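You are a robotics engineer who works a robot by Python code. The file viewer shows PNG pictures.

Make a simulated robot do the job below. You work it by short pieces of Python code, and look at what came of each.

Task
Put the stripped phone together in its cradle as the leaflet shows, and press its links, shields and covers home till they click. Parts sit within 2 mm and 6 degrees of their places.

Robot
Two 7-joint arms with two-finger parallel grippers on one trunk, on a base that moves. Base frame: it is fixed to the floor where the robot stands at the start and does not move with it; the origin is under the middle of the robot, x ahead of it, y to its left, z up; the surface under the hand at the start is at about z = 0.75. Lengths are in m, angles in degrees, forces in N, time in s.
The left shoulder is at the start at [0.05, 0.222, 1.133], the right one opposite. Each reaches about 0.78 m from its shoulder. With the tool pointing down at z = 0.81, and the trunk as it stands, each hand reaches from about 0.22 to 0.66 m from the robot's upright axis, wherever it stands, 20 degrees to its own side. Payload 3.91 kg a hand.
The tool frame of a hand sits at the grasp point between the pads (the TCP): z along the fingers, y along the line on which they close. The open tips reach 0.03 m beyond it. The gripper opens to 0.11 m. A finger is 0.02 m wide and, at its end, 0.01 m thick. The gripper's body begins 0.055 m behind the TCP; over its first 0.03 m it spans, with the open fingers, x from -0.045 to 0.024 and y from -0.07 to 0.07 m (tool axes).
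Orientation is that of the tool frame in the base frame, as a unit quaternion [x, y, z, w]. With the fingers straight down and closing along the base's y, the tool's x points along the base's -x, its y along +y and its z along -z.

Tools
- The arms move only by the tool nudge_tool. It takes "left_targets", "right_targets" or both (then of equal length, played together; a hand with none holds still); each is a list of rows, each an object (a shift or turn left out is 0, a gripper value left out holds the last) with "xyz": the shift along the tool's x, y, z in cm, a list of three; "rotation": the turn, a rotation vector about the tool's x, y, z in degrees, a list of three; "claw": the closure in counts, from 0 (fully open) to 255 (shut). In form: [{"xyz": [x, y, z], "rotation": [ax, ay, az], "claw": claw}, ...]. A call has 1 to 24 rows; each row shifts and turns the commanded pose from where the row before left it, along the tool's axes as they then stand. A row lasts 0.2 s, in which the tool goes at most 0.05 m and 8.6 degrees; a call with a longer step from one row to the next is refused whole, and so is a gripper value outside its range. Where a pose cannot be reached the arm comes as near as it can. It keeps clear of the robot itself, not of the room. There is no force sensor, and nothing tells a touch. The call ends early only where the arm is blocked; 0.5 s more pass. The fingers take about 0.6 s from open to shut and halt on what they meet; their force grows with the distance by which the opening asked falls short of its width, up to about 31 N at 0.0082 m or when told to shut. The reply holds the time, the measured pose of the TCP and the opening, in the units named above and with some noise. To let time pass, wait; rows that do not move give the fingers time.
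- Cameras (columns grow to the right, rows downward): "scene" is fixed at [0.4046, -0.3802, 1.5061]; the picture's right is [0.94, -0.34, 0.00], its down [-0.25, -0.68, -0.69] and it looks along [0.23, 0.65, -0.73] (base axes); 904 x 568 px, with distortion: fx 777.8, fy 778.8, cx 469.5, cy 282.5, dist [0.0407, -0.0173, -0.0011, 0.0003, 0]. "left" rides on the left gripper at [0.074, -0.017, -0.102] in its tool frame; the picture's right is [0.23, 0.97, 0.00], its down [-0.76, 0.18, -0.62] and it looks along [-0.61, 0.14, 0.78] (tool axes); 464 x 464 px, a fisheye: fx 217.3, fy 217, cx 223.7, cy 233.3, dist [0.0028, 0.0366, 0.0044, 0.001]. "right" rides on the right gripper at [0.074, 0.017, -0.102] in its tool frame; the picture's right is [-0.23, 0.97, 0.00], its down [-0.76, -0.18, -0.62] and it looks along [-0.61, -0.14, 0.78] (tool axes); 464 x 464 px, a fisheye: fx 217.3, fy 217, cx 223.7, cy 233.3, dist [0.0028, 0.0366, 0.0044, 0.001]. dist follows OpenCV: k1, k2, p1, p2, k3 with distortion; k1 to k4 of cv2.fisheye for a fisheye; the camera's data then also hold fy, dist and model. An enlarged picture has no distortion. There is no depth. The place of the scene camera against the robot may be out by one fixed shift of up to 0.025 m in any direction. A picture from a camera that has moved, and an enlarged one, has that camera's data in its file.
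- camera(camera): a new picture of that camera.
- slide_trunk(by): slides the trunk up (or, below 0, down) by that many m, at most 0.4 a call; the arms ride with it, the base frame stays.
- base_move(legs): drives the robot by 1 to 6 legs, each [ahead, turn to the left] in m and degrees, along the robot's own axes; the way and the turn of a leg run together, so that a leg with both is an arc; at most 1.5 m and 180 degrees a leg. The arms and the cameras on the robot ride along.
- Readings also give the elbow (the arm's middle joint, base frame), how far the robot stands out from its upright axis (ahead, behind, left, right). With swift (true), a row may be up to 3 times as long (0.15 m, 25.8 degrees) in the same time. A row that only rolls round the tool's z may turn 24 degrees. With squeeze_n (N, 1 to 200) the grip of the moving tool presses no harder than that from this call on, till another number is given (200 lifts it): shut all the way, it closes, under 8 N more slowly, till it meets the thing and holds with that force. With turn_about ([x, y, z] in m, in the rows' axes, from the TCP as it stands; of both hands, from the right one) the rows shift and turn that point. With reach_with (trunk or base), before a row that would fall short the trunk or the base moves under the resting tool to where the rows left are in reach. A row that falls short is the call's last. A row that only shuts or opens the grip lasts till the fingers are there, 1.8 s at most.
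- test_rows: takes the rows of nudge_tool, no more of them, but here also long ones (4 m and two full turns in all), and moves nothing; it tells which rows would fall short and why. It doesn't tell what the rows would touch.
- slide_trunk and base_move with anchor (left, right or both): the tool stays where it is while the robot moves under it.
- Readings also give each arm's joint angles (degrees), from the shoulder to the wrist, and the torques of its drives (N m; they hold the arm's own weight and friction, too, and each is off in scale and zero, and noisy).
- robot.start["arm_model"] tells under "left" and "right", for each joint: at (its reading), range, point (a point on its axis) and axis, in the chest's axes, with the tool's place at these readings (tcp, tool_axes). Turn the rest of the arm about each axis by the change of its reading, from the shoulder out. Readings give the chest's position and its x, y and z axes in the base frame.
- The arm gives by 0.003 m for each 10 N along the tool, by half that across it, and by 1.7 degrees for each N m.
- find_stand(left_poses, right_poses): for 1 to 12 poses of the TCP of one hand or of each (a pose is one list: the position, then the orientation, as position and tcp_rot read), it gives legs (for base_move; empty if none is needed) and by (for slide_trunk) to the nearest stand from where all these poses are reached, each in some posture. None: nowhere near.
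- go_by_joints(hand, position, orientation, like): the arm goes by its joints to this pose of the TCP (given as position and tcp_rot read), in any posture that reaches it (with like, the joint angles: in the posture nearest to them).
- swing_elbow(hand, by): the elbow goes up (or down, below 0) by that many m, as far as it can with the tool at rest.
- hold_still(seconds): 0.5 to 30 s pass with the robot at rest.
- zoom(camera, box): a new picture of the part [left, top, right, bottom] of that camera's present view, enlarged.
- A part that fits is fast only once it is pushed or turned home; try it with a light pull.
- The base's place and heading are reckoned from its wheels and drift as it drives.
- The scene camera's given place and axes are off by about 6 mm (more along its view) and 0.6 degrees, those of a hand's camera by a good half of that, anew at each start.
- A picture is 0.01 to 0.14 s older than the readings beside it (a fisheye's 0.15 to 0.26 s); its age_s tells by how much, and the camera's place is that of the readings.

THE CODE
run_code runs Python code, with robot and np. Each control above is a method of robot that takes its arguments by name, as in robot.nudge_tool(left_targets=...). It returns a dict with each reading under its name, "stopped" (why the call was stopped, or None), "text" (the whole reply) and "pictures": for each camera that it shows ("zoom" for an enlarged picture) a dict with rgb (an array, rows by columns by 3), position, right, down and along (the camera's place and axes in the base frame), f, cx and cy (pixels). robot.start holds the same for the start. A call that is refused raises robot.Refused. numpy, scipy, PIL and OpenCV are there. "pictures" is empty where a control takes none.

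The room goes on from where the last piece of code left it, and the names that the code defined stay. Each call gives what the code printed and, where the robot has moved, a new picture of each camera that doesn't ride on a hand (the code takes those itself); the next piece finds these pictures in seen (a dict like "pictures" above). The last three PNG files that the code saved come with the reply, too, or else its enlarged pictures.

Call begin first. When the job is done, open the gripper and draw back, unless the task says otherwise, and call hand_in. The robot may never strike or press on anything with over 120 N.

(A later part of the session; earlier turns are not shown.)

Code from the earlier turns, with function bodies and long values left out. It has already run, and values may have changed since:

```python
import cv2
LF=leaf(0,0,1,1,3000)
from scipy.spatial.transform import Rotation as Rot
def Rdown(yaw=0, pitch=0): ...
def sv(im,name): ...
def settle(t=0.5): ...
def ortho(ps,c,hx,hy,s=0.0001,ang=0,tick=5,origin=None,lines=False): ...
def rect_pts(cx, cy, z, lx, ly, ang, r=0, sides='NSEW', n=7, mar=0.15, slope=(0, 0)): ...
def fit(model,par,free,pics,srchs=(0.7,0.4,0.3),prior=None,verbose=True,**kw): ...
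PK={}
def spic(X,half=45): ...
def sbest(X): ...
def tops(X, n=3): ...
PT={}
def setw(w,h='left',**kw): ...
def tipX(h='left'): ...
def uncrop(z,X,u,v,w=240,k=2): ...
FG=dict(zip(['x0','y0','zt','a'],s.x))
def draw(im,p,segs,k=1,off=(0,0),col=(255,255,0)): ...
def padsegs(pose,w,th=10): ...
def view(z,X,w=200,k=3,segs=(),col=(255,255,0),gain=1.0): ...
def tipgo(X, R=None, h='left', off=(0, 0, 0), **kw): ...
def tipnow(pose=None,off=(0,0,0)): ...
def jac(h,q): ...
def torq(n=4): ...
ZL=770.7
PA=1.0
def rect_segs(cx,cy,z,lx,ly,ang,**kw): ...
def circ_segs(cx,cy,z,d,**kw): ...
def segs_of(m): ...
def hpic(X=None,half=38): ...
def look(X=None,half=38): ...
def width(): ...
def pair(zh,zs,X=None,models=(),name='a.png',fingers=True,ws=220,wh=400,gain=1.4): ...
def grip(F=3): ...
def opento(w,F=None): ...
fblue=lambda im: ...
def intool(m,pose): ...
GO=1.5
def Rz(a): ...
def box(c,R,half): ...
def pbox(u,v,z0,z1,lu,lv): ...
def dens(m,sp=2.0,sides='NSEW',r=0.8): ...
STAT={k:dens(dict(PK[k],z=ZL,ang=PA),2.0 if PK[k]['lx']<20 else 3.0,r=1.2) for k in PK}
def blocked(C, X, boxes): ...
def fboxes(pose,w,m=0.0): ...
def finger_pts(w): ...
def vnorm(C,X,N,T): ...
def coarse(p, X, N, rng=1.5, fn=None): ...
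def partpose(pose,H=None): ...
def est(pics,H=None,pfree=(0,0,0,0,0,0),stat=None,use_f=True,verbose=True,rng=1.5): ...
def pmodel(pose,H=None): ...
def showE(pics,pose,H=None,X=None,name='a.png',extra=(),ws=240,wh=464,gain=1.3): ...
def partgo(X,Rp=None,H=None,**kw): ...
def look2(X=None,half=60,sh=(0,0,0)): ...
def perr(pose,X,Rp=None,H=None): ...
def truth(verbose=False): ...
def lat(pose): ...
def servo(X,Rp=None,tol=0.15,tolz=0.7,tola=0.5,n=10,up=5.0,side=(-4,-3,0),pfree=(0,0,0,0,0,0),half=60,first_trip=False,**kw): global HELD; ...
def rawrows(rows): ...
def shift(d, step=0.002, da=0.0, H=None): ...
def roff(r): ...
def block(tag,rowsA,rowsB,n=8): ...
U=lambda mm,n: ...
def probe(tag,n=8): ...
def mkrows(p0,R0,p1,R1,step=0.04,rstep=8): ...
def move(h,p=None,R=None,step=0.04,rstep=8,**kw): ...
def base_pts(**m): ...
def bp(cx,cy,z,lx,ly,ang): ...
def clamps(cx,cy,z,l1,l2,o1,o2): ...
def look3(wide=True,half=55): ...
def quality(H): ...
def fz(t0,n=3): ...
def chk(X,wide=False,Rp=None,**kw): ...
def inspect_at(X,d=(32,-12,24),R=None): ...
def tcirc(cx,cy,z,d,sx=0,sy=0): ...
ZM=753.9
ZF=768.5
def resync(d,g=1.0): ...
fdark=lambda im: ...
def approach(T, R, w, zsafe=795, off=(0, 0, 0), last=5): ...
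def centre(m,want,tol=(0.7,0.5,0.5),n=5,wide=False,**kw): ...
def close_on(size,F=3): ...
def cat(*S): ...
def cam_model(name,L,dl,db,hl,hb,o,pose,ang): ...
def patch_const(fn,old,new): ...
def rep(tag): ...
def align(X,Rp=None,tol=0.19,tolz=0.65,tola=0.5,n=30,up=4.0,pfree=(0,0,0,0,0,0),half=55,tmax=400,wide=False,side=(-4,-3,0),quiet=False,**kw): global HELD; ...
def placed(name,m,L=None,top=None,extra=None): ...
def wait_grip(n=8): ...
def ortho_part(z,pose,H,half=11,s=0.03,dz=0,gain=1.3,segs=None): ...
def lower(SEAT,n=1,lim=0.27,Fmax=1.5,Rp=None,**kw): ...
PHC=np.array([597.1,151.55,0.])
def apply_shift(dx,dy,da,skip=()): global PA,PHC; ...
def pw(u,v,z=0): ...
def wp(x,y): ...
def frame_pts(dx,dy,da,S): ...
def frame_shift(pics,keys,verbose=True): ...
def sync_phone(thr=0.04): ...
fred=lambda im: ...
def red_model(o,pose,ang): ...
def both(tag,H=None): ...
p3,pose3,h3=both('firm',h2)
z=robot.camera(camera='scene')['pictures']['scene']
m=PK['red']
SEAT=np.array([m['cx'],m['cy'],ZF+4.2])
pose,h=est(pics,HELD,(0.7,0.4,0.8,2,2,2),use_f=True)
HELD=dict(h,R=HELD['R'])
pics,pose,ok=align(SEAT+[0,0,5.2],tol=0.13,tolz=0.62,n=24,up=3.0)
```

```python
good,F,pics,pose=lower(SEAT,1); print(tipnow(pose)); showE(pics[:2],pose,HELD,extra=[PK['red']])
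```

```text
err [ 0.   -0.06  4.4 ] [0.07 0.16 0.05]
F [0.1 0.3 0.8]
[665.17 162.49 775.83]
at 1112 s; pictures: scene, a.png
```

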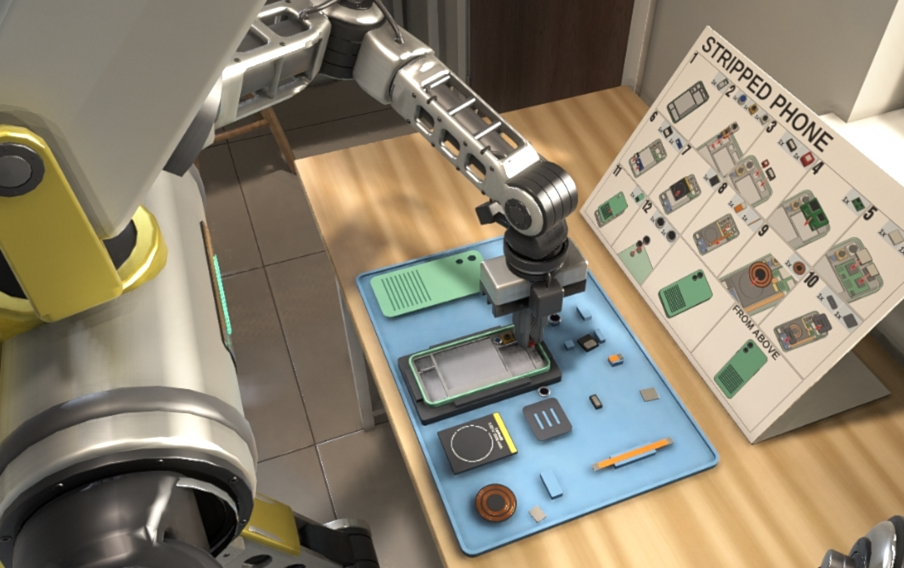

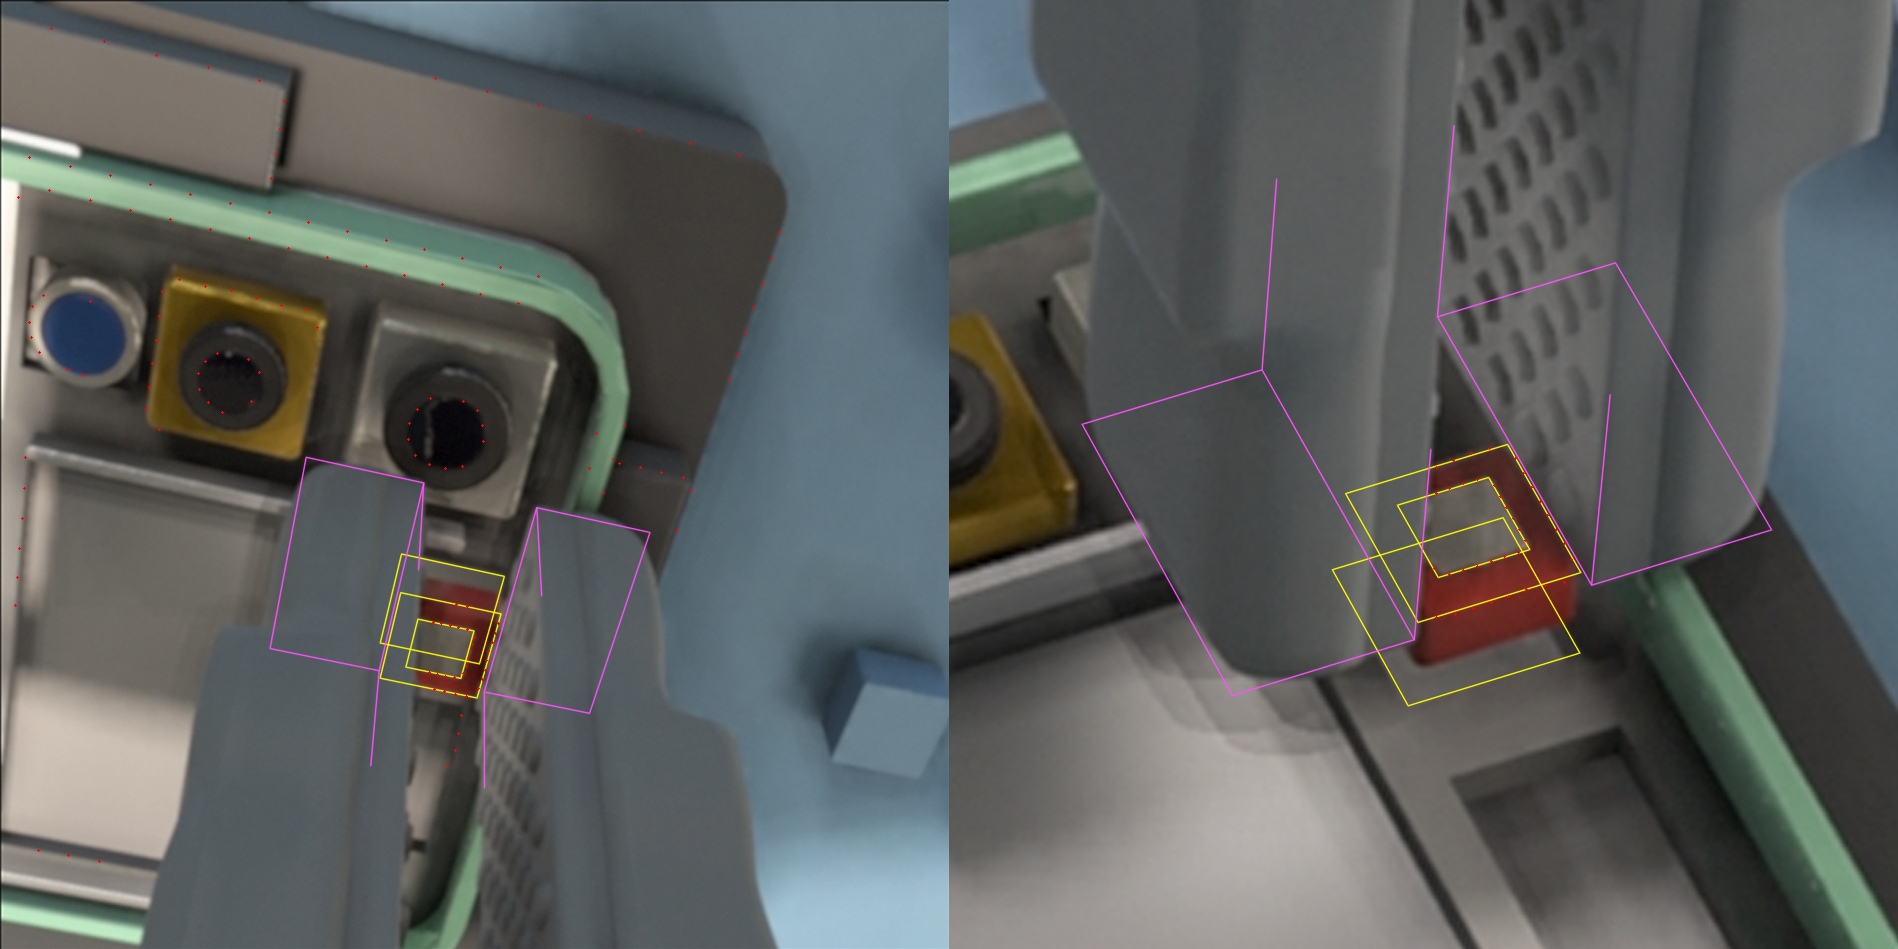

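```python
print(opento(12.5,3)); z1=spic(SEAT/1000,75); shift([0,0,2.0]); 
zh,zs,zw=inspect_at(SEAT,d=(30,-14,24))
m=dict(PT['red'],cx=SEAT[0],cy=SEAT[1],z=SEAT[2],ang=PA)
sv(np.hstack([view(zh,SEAT/1000,300,3,segs_of(m),gain=1.3),view(zs,SEAT/1000,200,4.5,segs_of(m),gain=1.3)]),'a.png')
```

```text
12.8
  dtip [ 0.67 -0.27  0.03] sd [0.03 0.05 0.11] drot [0.03 0.22 0.09] [('ls', 144, 0.07), ('ls', 371, 0.07)]
at 1117 s; pictures: scene, a.png
```

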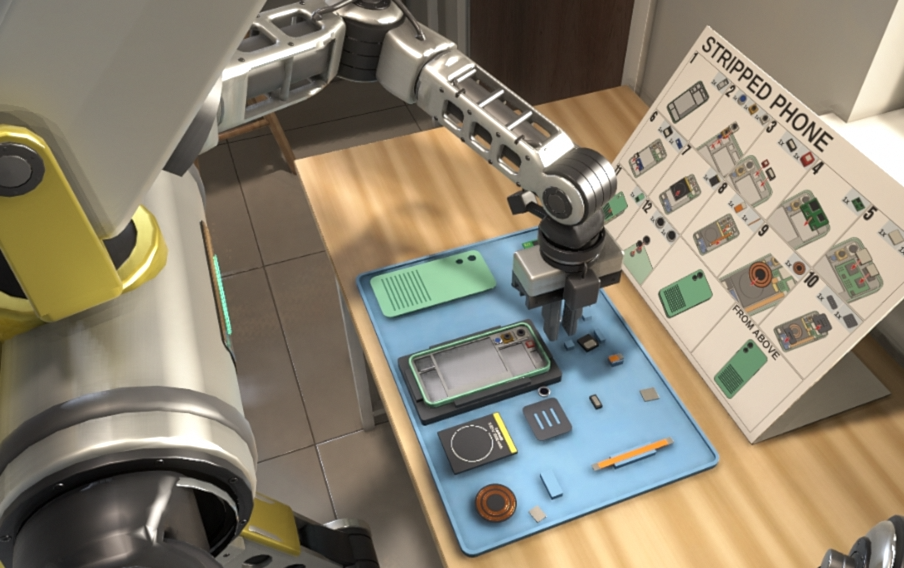

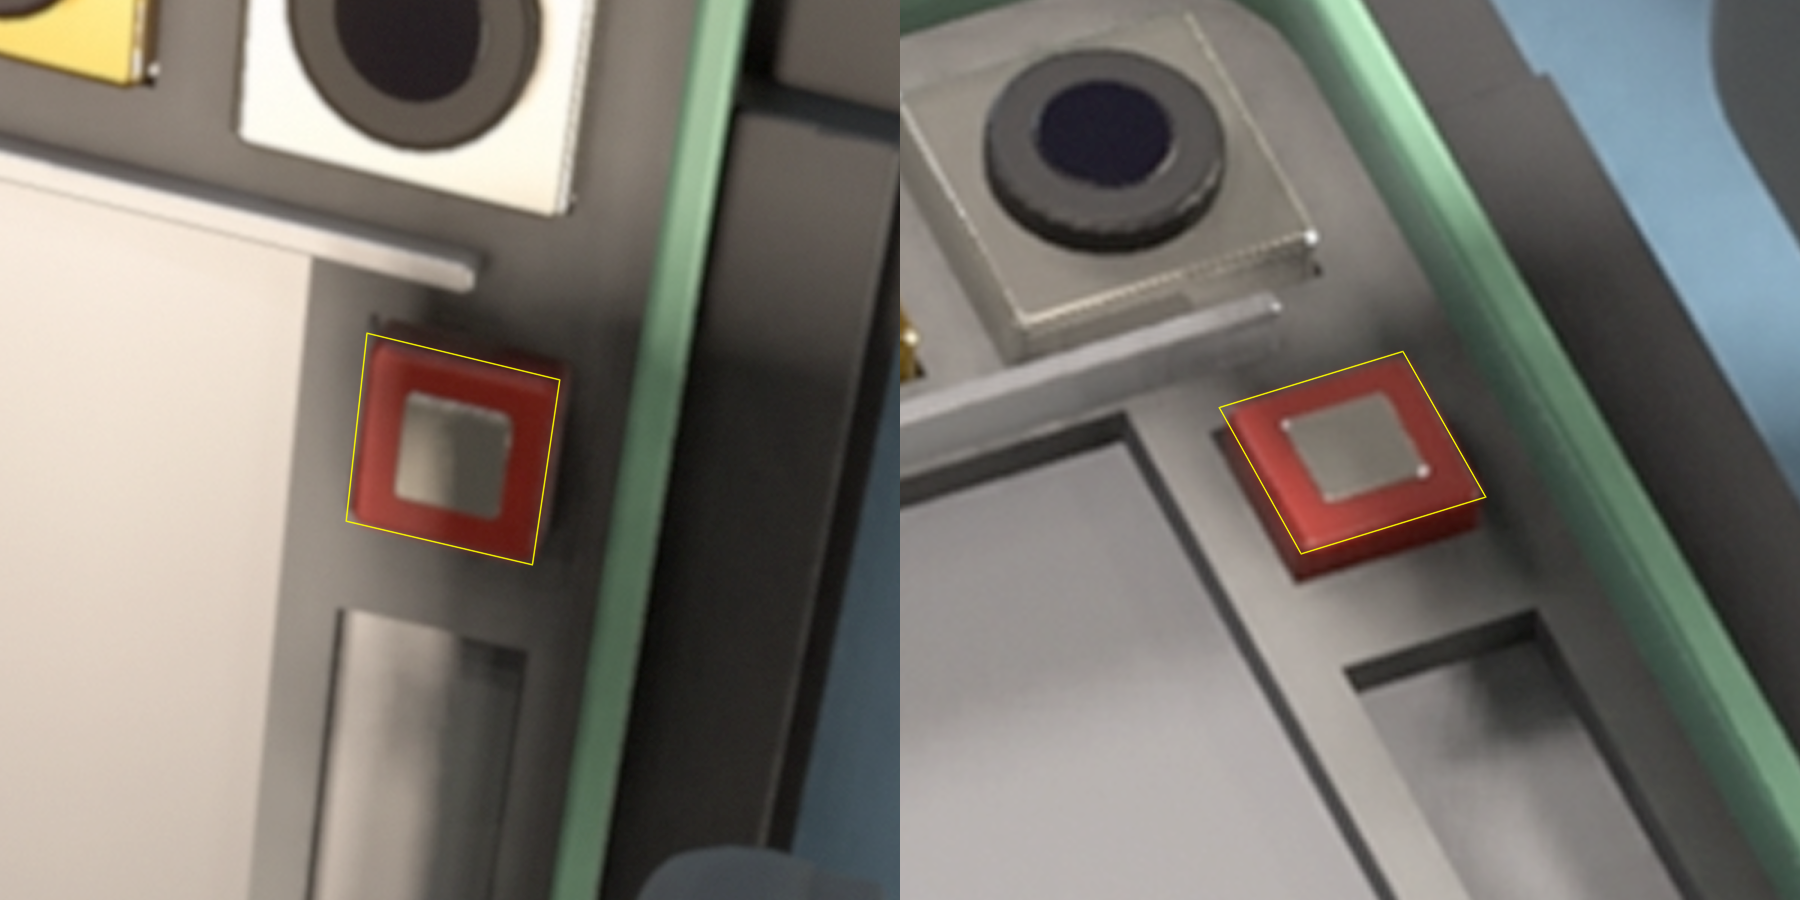

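```python
def tmodel(S):
    def f(cx,cy,z,ang,sx=0,sy=0):
        P,N,T=S; R=Rot.from_rotvec(np.radians([sy,-sx,0]))*Rz(ang); return np.array([cx,cy,z])/1000+R.apply(P),R.apply(N),R.apply(T)
    return f
r=fit(tmodel(HELD['pts']),dict(cx=SEAT[0],cy=SEAT[1],z=SEAT[2],ang=PA,sx=0,sy=0),['cx','cy','z','ang','sx','sy'],[zh,zs],fn=fred)
m=dict(PT['red'],cx=r['cx'],cy=r['cy'],z=r['z'],ang=r['ang']); placed('red',m)
STAT['redf']=tmodel(dens(dict(cx=0,cy=0,z=0.45,lx=5.05,ly=5.05,ang=0),1.0,r=0.6))(r['cx'],r['cy'],r['z'],r['ang'])
sync_phone()
e=PT['ear']; E0=np.array([e['cx'],e['cy'],e['z']])
tipgo(E0+[32,-8,34],Rdown(-89),step=0.02); settle()
zh=hpic(E0/1000,38); zw=hpic((E0+[-30,40,0])/1000,100); zs=spic(E0/1000,75); pose,_=est([zh,zw],None)
sv(np.hstack([view(zh,E0/1000,300,3,segs_of(e),gain=1.3),view(zs,E0/1000,200,4.5,segs_of(e),gain=1.3)]),'a.png')
sv(np.hstack([ortho(zh,E0/1000,0.012,0.012,0.00003),ortho(zs,E0/1000,0.012,0.012,0.00003)]),'b.png')
```

```text
{'cx': 665.09, 'cy': 157.5, 'z': 772.58, 'ang': 0.63, 'sx': -0.54, 'sy': -0.51} n 110 med 0.03
{'dx': 0.02, 'dy': -0.04, 'da': 0.02} n 245 med 0.004
  dtip [-0.45  0.54  0.2 ] sd [0.05 0.06 0.17] drot [-0.14  0.12  0.17] [('ls', 370, 0.08)]
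at 1119 s; pictures: scene, a.png, b.png
```

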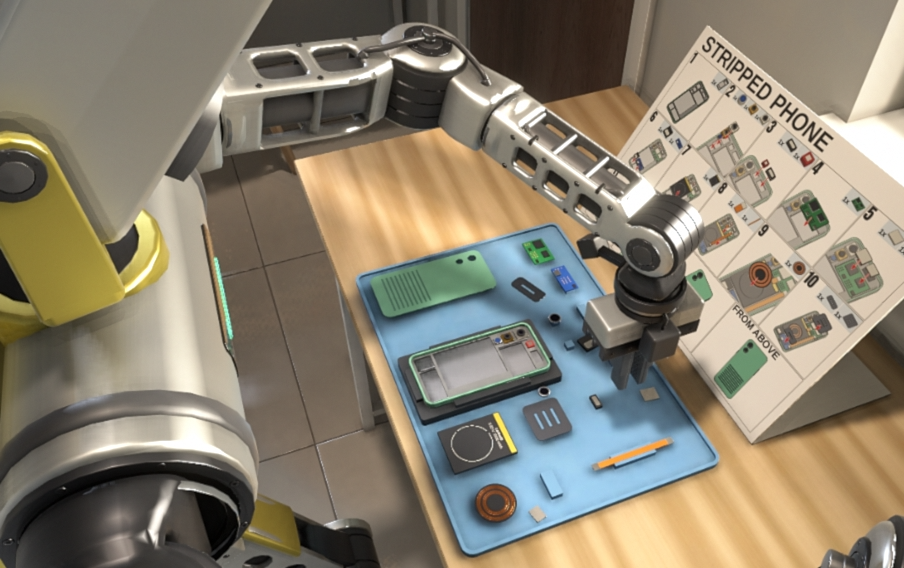

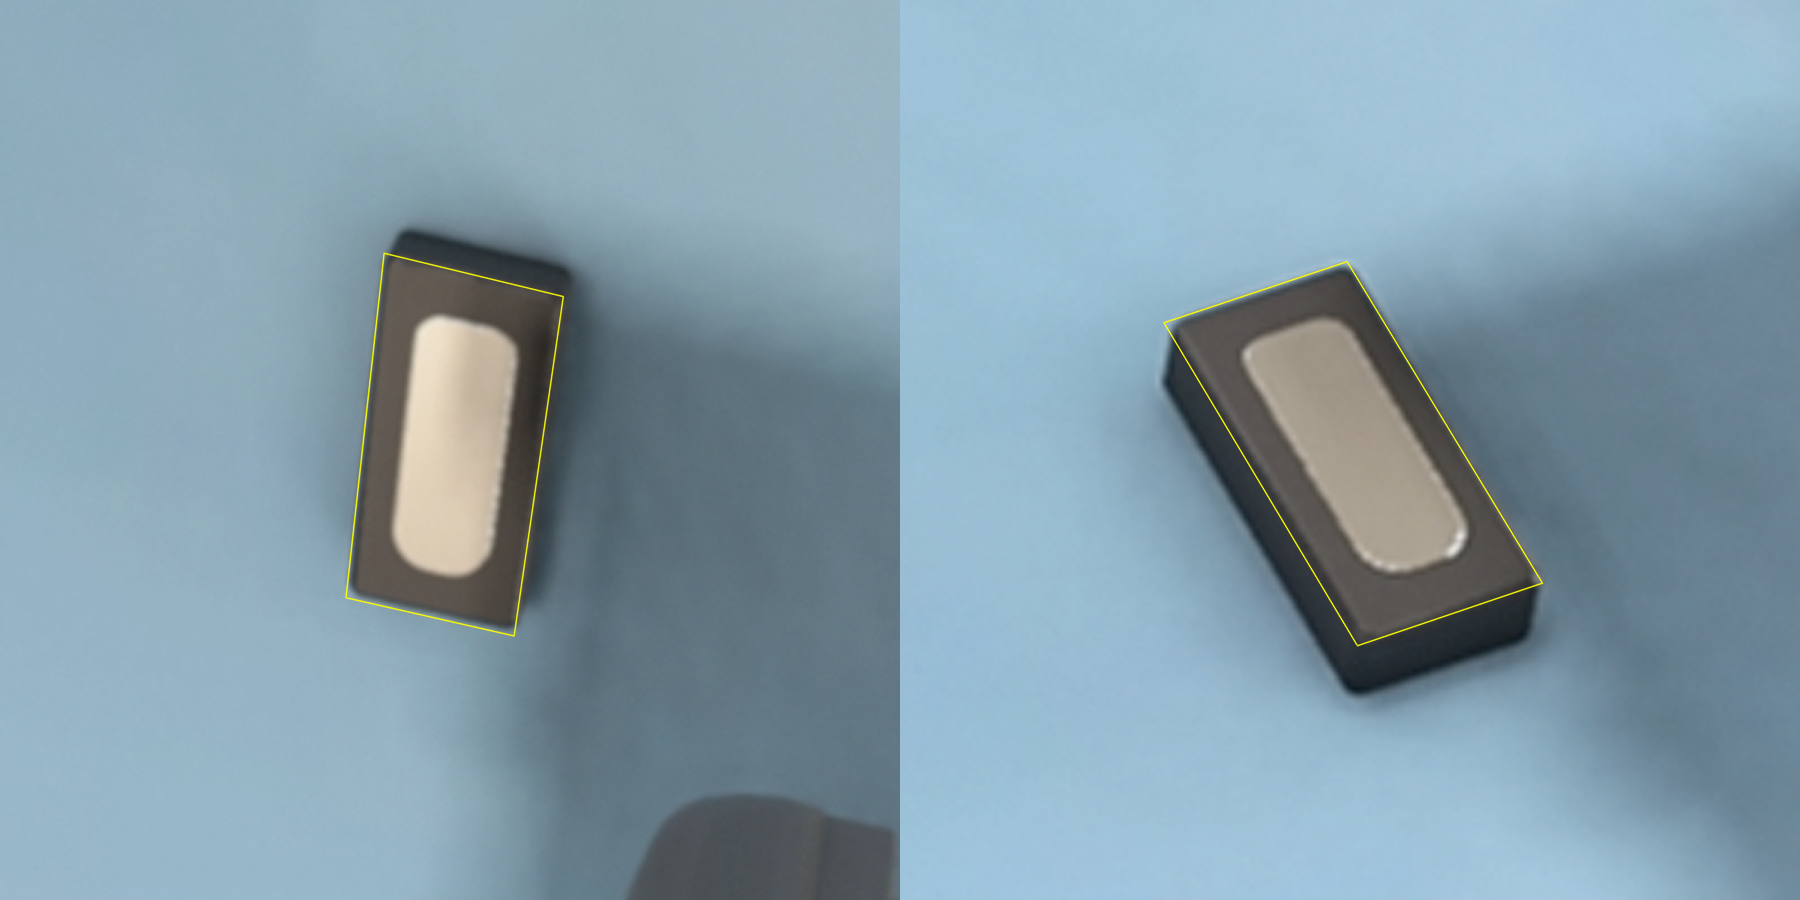

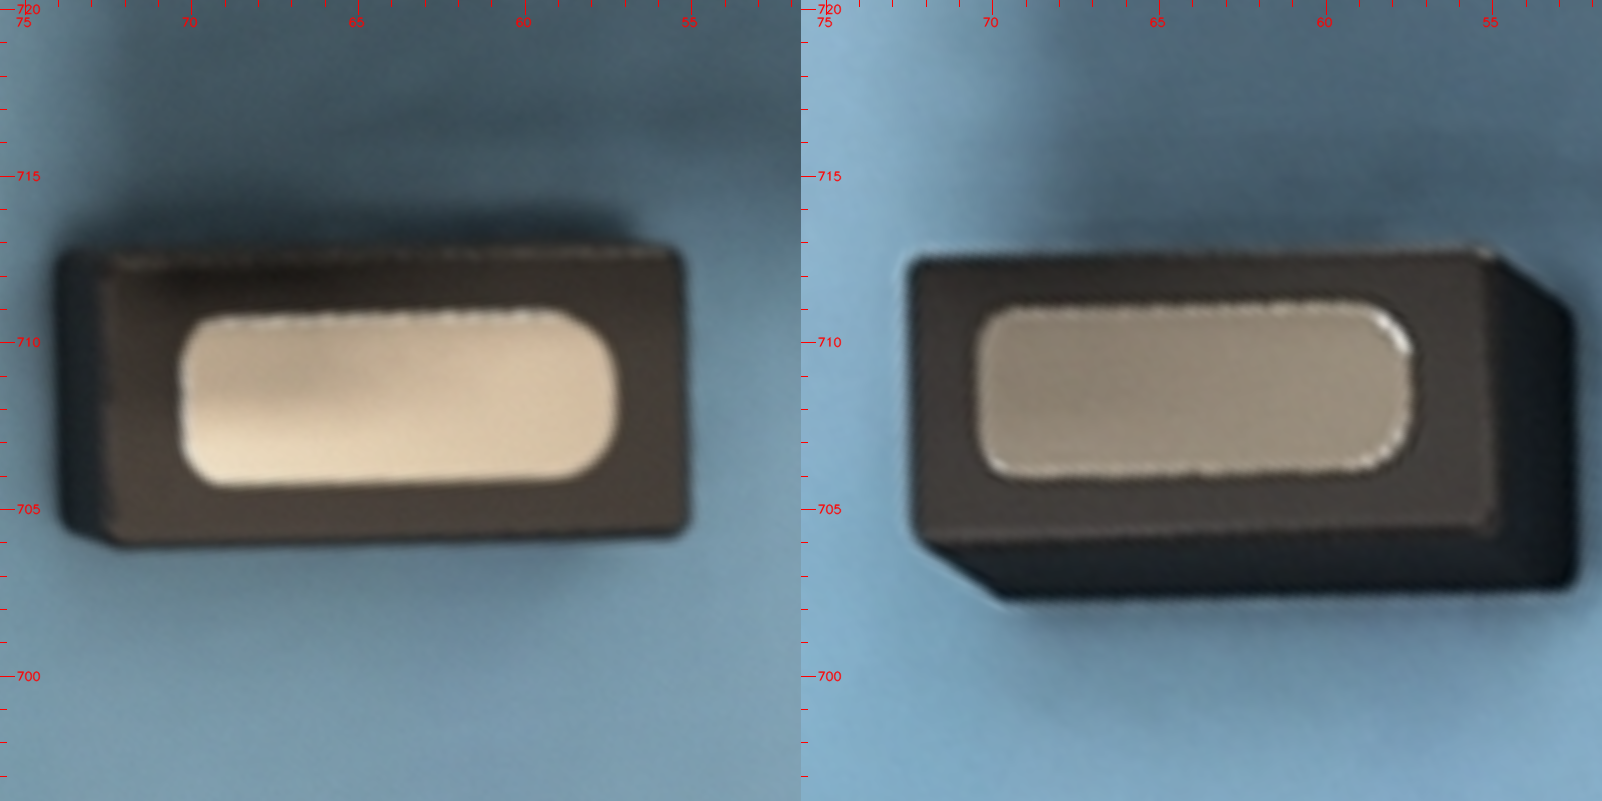

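```python
def rr(cx,cy,z,lx,ly,ang,r=1.5,sp=0.8): return dens(dict(cx=cx,cy=cy,z=z,lx=lx,ly=ly,ang=ang),sp,r=r)
def rrfix(lx0,ly0,r=1.5,sp=0.8):
    n1=max(2,int((ly0-2*r)/sp)+1); n2=max(2,int((lx0-2*r)/sp)+1)
    return lambda cx,cy,z,lx,ly,ang,**k: cat(rect_pts(cx,cy,z,lx,ly,ang,r=r,sides='NS',n=n1,mar=0),rect_pts(cx,cy,z,lx,ly,ang,r=r,sides='WE',n=n2,mar=0))
pa=fit(rrfix(5,13,1.8,0.5),dict(cx=708.4,cy=63.75,z=758.5,lx=5,ly=13,ang=1),['cx','cy','z','lx','ly','ang'],[zh,zs])
bo=fit(rrfix(9,18,1.0),dict(e),['cx','cy','z','lx','ly','ang'],[zh,zs])
PT['earP']=pa
mm=dict(cx=0,cy=0,z=0,lx=bo['lx'],ly=bo['ly'],ang=0); hp=pa['z']-758.1; p_=dict(mm,lx=pa['lx'],ly=pa['ly'],z=hp)
EARPTS=cat(dens(mm,0.9,r=1.0),rrfix(5,13,1.8,0.5)(**p_))
e=PT['ear']=dict(bo,cx=pa['cx'],cy=pa['cy'],z=758.1,ang=pa['ang'])
STAT['part']=tmodel(EARPTS)(e['cx'],e['cy'],e['z'],e['ang'])
R=Rdown(-90+e['ang']); E0=np.array([e['cx'],e['cy'],e['z']])
approach(E0+[0,0,0.2],R,12.5,zsafe=785,off=(-4.5,0,0))
pics,pose,o=centre(e,(-4.5,0,-0.9),tol=(1.0,0.4,0.45),wide=True)
showE(pics[:2],pose,None,extra=[e])
```

```text
{'cx': 708.42, 'cy': 63.76, 'z': 758.59, 'lx': 5.06, 'ly': 12.95, 'ang': 1.22} n 88 med 0.012
{'cx': 708.23, 'cy': 63.76, 'z': 758.72, 'lx': 8.47, 'ly': 16.97, 'ang': 1.15} n 112 med 0.028
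  dtip [-0.45  0.57 -0.  ] sd [0.02 0.03 0.06] drot [ 0.08  0.25 -0.01] [('ls', 75, 0.05), ('sf', 21, 0.05), ('ls', 154, 0.09)]
0 in tool [-5.11  0.47  0.15]
1 in tool [-4.65 -0.41 -0.89]
2 in tool [-3.81 -0.06 -1.32]
at 1127 s; pictures: scene, a.png
```

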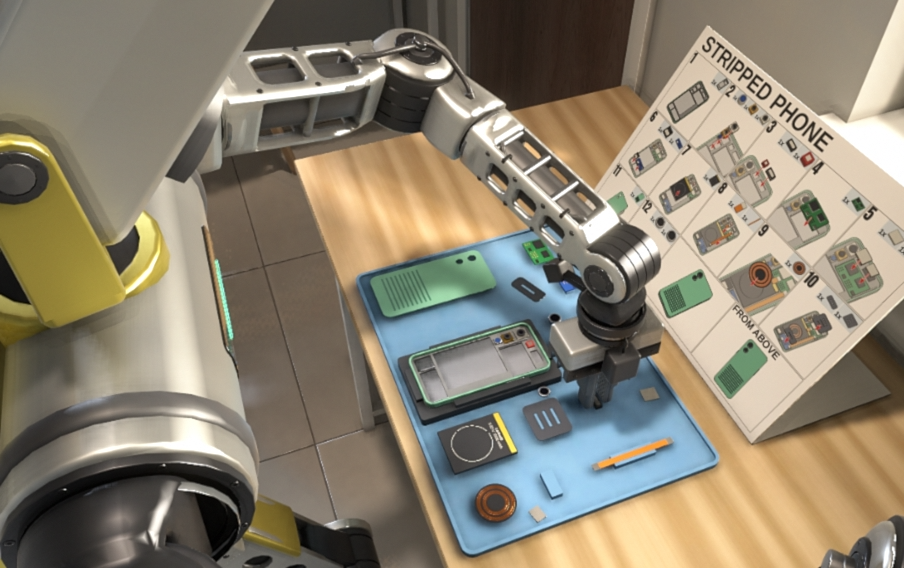

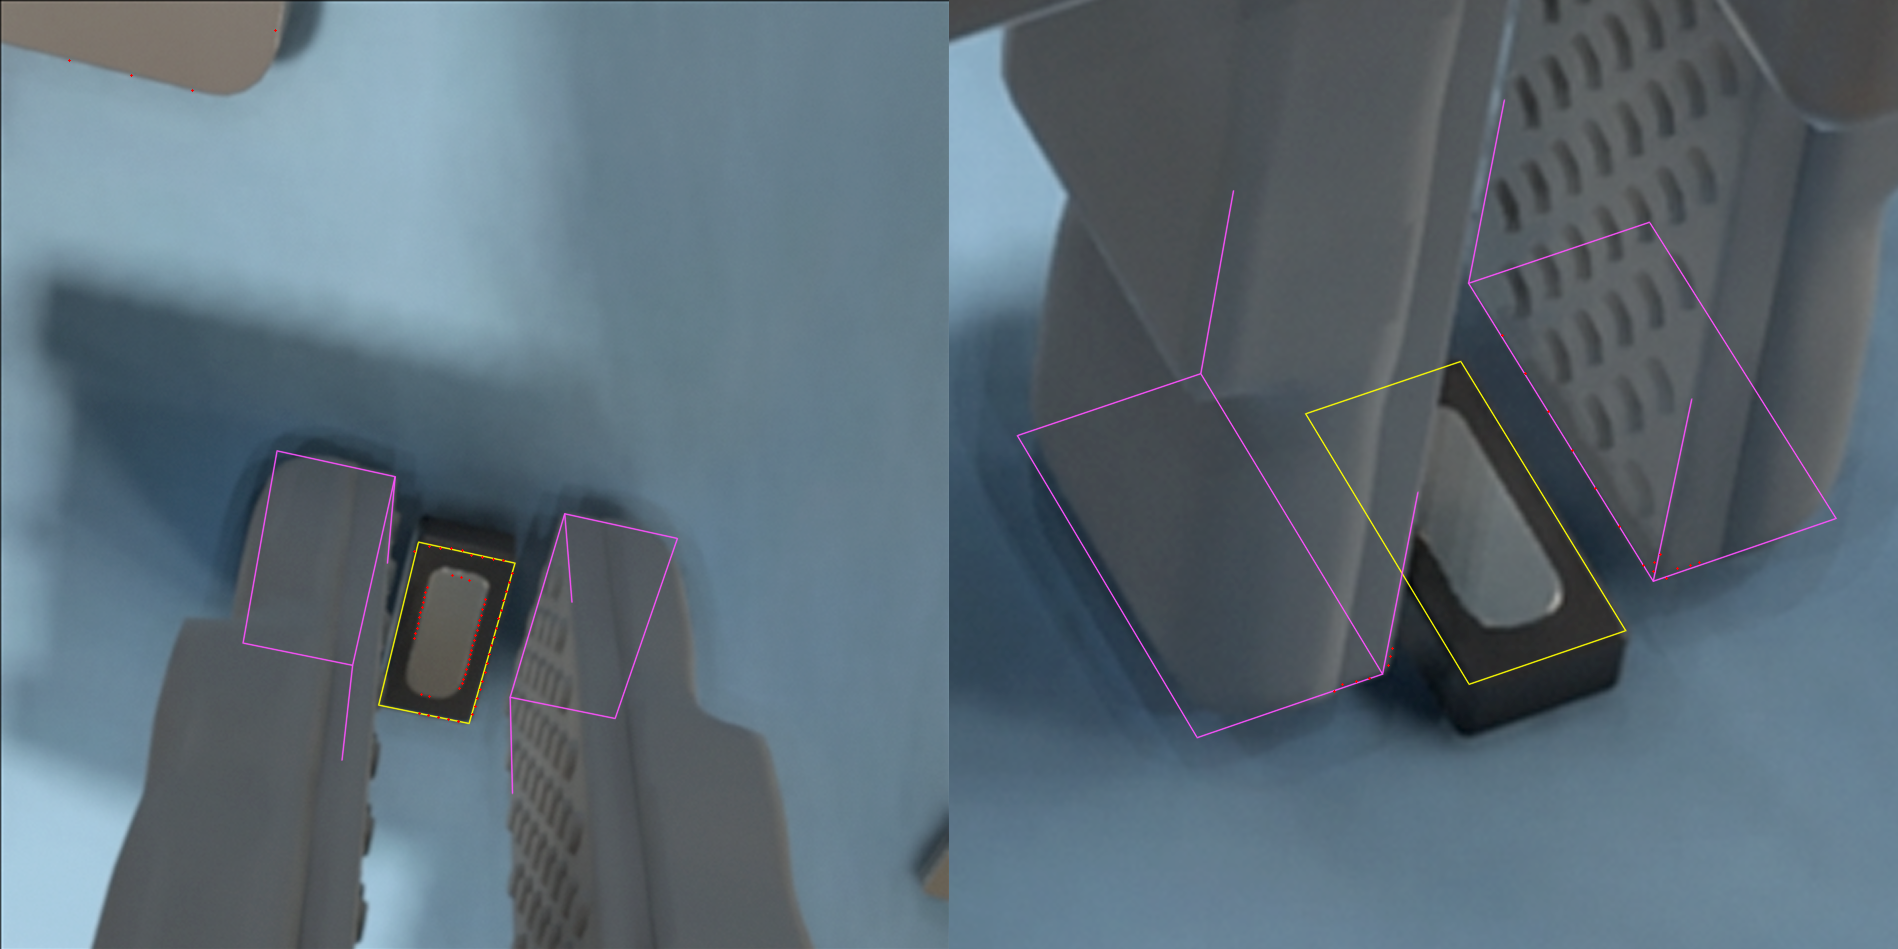

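```python
mm=dict(cx=0,cy=0,z=0,lx=8.8,ly=17.8,ang=0); e.update(lx=8.8,ly=17.8)
P,N,T=rrfix(5,13,1.8,0.4)(**p_); EARP=(P,-N,T)
STAT['part']=tmodel(EARP)(e['cx'],e['cy'],e['z'],e['ang'])
pics,pose,o=centre(e,(-4.0,0,-0.75),tol=(1.0,0.35,0.25),wide=True,n=8)
HELD=dict(name='ear',t=np.array([o[0],0,o[2]]),R=pose[1].inv()*Rz(e['ang']),pts=EARP,fn=fdark,segs=rect_segs(**mm)+rect_segs(**p_),boxes=[([0,0,-2.1],[4.4,8.9,2.1])],h=4.2)
STAT.pop('part')
print(opento(9-3.2,2),opento(2,3))
pics=look3(True); pose,h=est(pics,HELD,(0.7,0.4,0.8,2,2,2),use_f=True); print(partpose(pose,h)[0],tipnow(pose),quality(h))
showE(pics[:2],pose,h)
```

```text
dtip [-0.06 -0.07 -0.16] sd [0.02 0.04 0.07] drot [-0.04  0.25 -0.04] [('ls', 51, 0.05), ('sf', 21, 0.05), ('ls', 129, 0.1)]
0 in tool [-3.66 -0.01 -1.09]
1 in tool [-3.64  0.02 -1.11]
2 in tool [-3.9  -0.23 -0.34]
3 in tool [-5.26  0.48 -0.72]
4 in tool [-3.52 -0.15 -0.77]
8.8 8.8
  dtip [-0.13  0.44 -0.26] sd [0.06 0.09 0.14] drot [-0.22 -0.03  0.27] [('ls', 4, 0.06), ('lp', 33, 0.04), ('sf', 14, 0.06), ('sp', 29, 0.01), ('ls', 87, 0.1), ('lp', 32, 0.08)]
  part in tool [-3.57 -0.01 -0.77] dR [-0.89 -1.23  0.98] sd [0.07 0.03 0.11 1.53 0.77 0.46]
[708.67  63.87 757.99] [708.59  67.43 757.21] {'ls': 87, 'lp': 33, 'sf': 14, 'sp': 29}
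at 1138 s; pictures: scene, a.png
```

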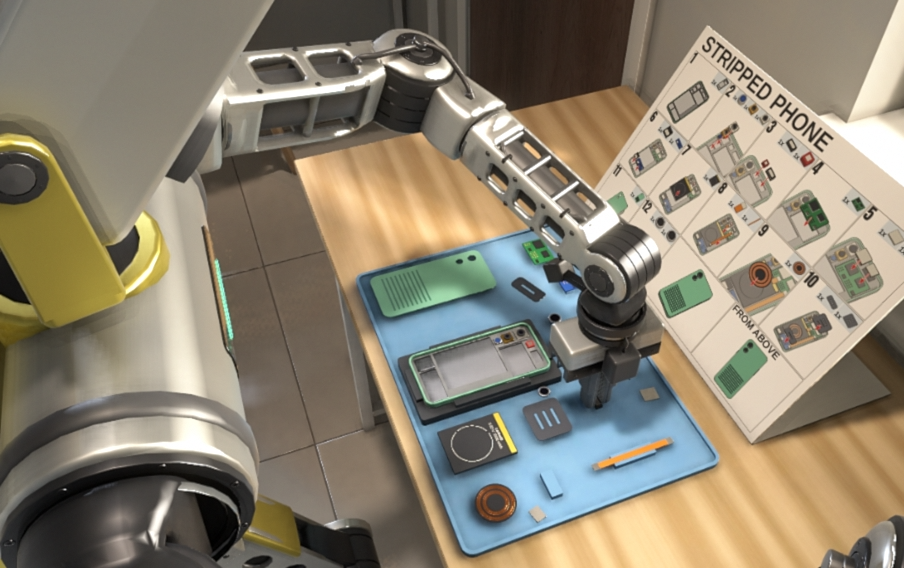

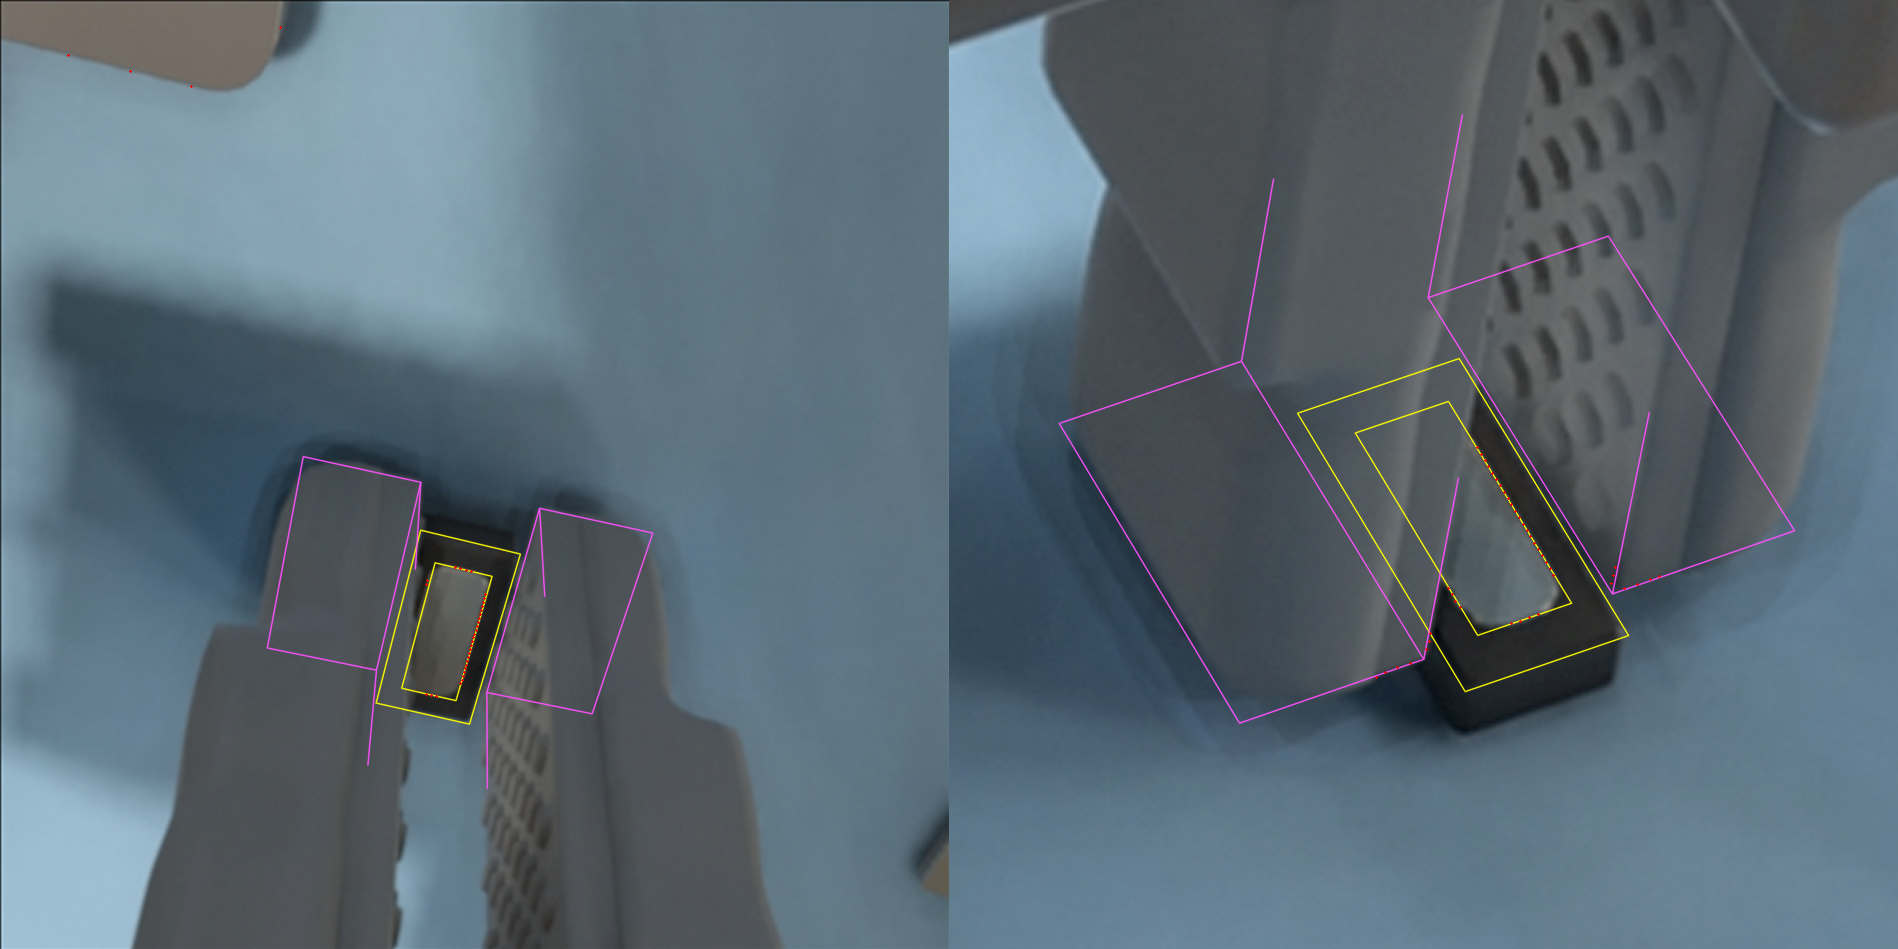

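```python
HELD=dict(HELD,t=h['t'].copy(),R=Rot.from_euler('y',180,degrees=True).inv()*Rz(90))
print(HELD['R'].as_rotvec(degrees=True),(Rdown(-90)*HELD['R']).as_rotvec(degrees=True))
shift([0,0,4],0.001); tipgo(np.r_[tipnow()[:2],795],step=0.01); settle(); print(width())
sync_phone()
m=PK['ear']; SEAT=np.array([m['cx'],m['cy'],ZF+4.2])
partgo(SEAT+[0,0,18],step=0.02); partgo(SEAT+[0,0,7],step=0.004); settle()
pics=look3(True); pose,h=est(pics,HELD,(0.7,0.4,0.8,2,2,2),use_f=True); print(perr(pose,SEAT,None,h),tipnow(pose),quality(h))
showE(pics[:2],pose,h,extra=[PK['ear']])
sv(np.hstack([ortho_part(z,pose,h,12,0.03,dz=hp) for z in pics[:2]]),'b.png')
```

```text
[-127.28 -127.28    0.  ] [0. 0. 0.]
8.8
{'dx': 0.01, 'dy': -0.04, 'da': 0.02} n 234 med 0.005
  dtip [0.07 0.26 0.04] sd [0.02 0.02 0.06] drot [0.21 0.13 0.2 ] [('ls', 142, 0.08), ('lp', 33, 0.02), ('sf', 20, 0.03), ('sp', 35, 0.03), ('ls', 307, 0.08), ('lp', 33, 0.11)]
  part in tool [-3.64 -0.02 -0.58] dR [-0.3  -2.13  0.7 ] sd [0.07 0.03 0.11 1.51 0.81 0.41]
(array([0.1 , 0.16, 6.78]), array([-1.91, -0.21, -0.48])) [665.28 142.45 778.92] {'ls': 307, 'lp': 33, 'sf': 20, 'sp': 35}
at 1143 s; pictures: scene, a.png, b.png
```

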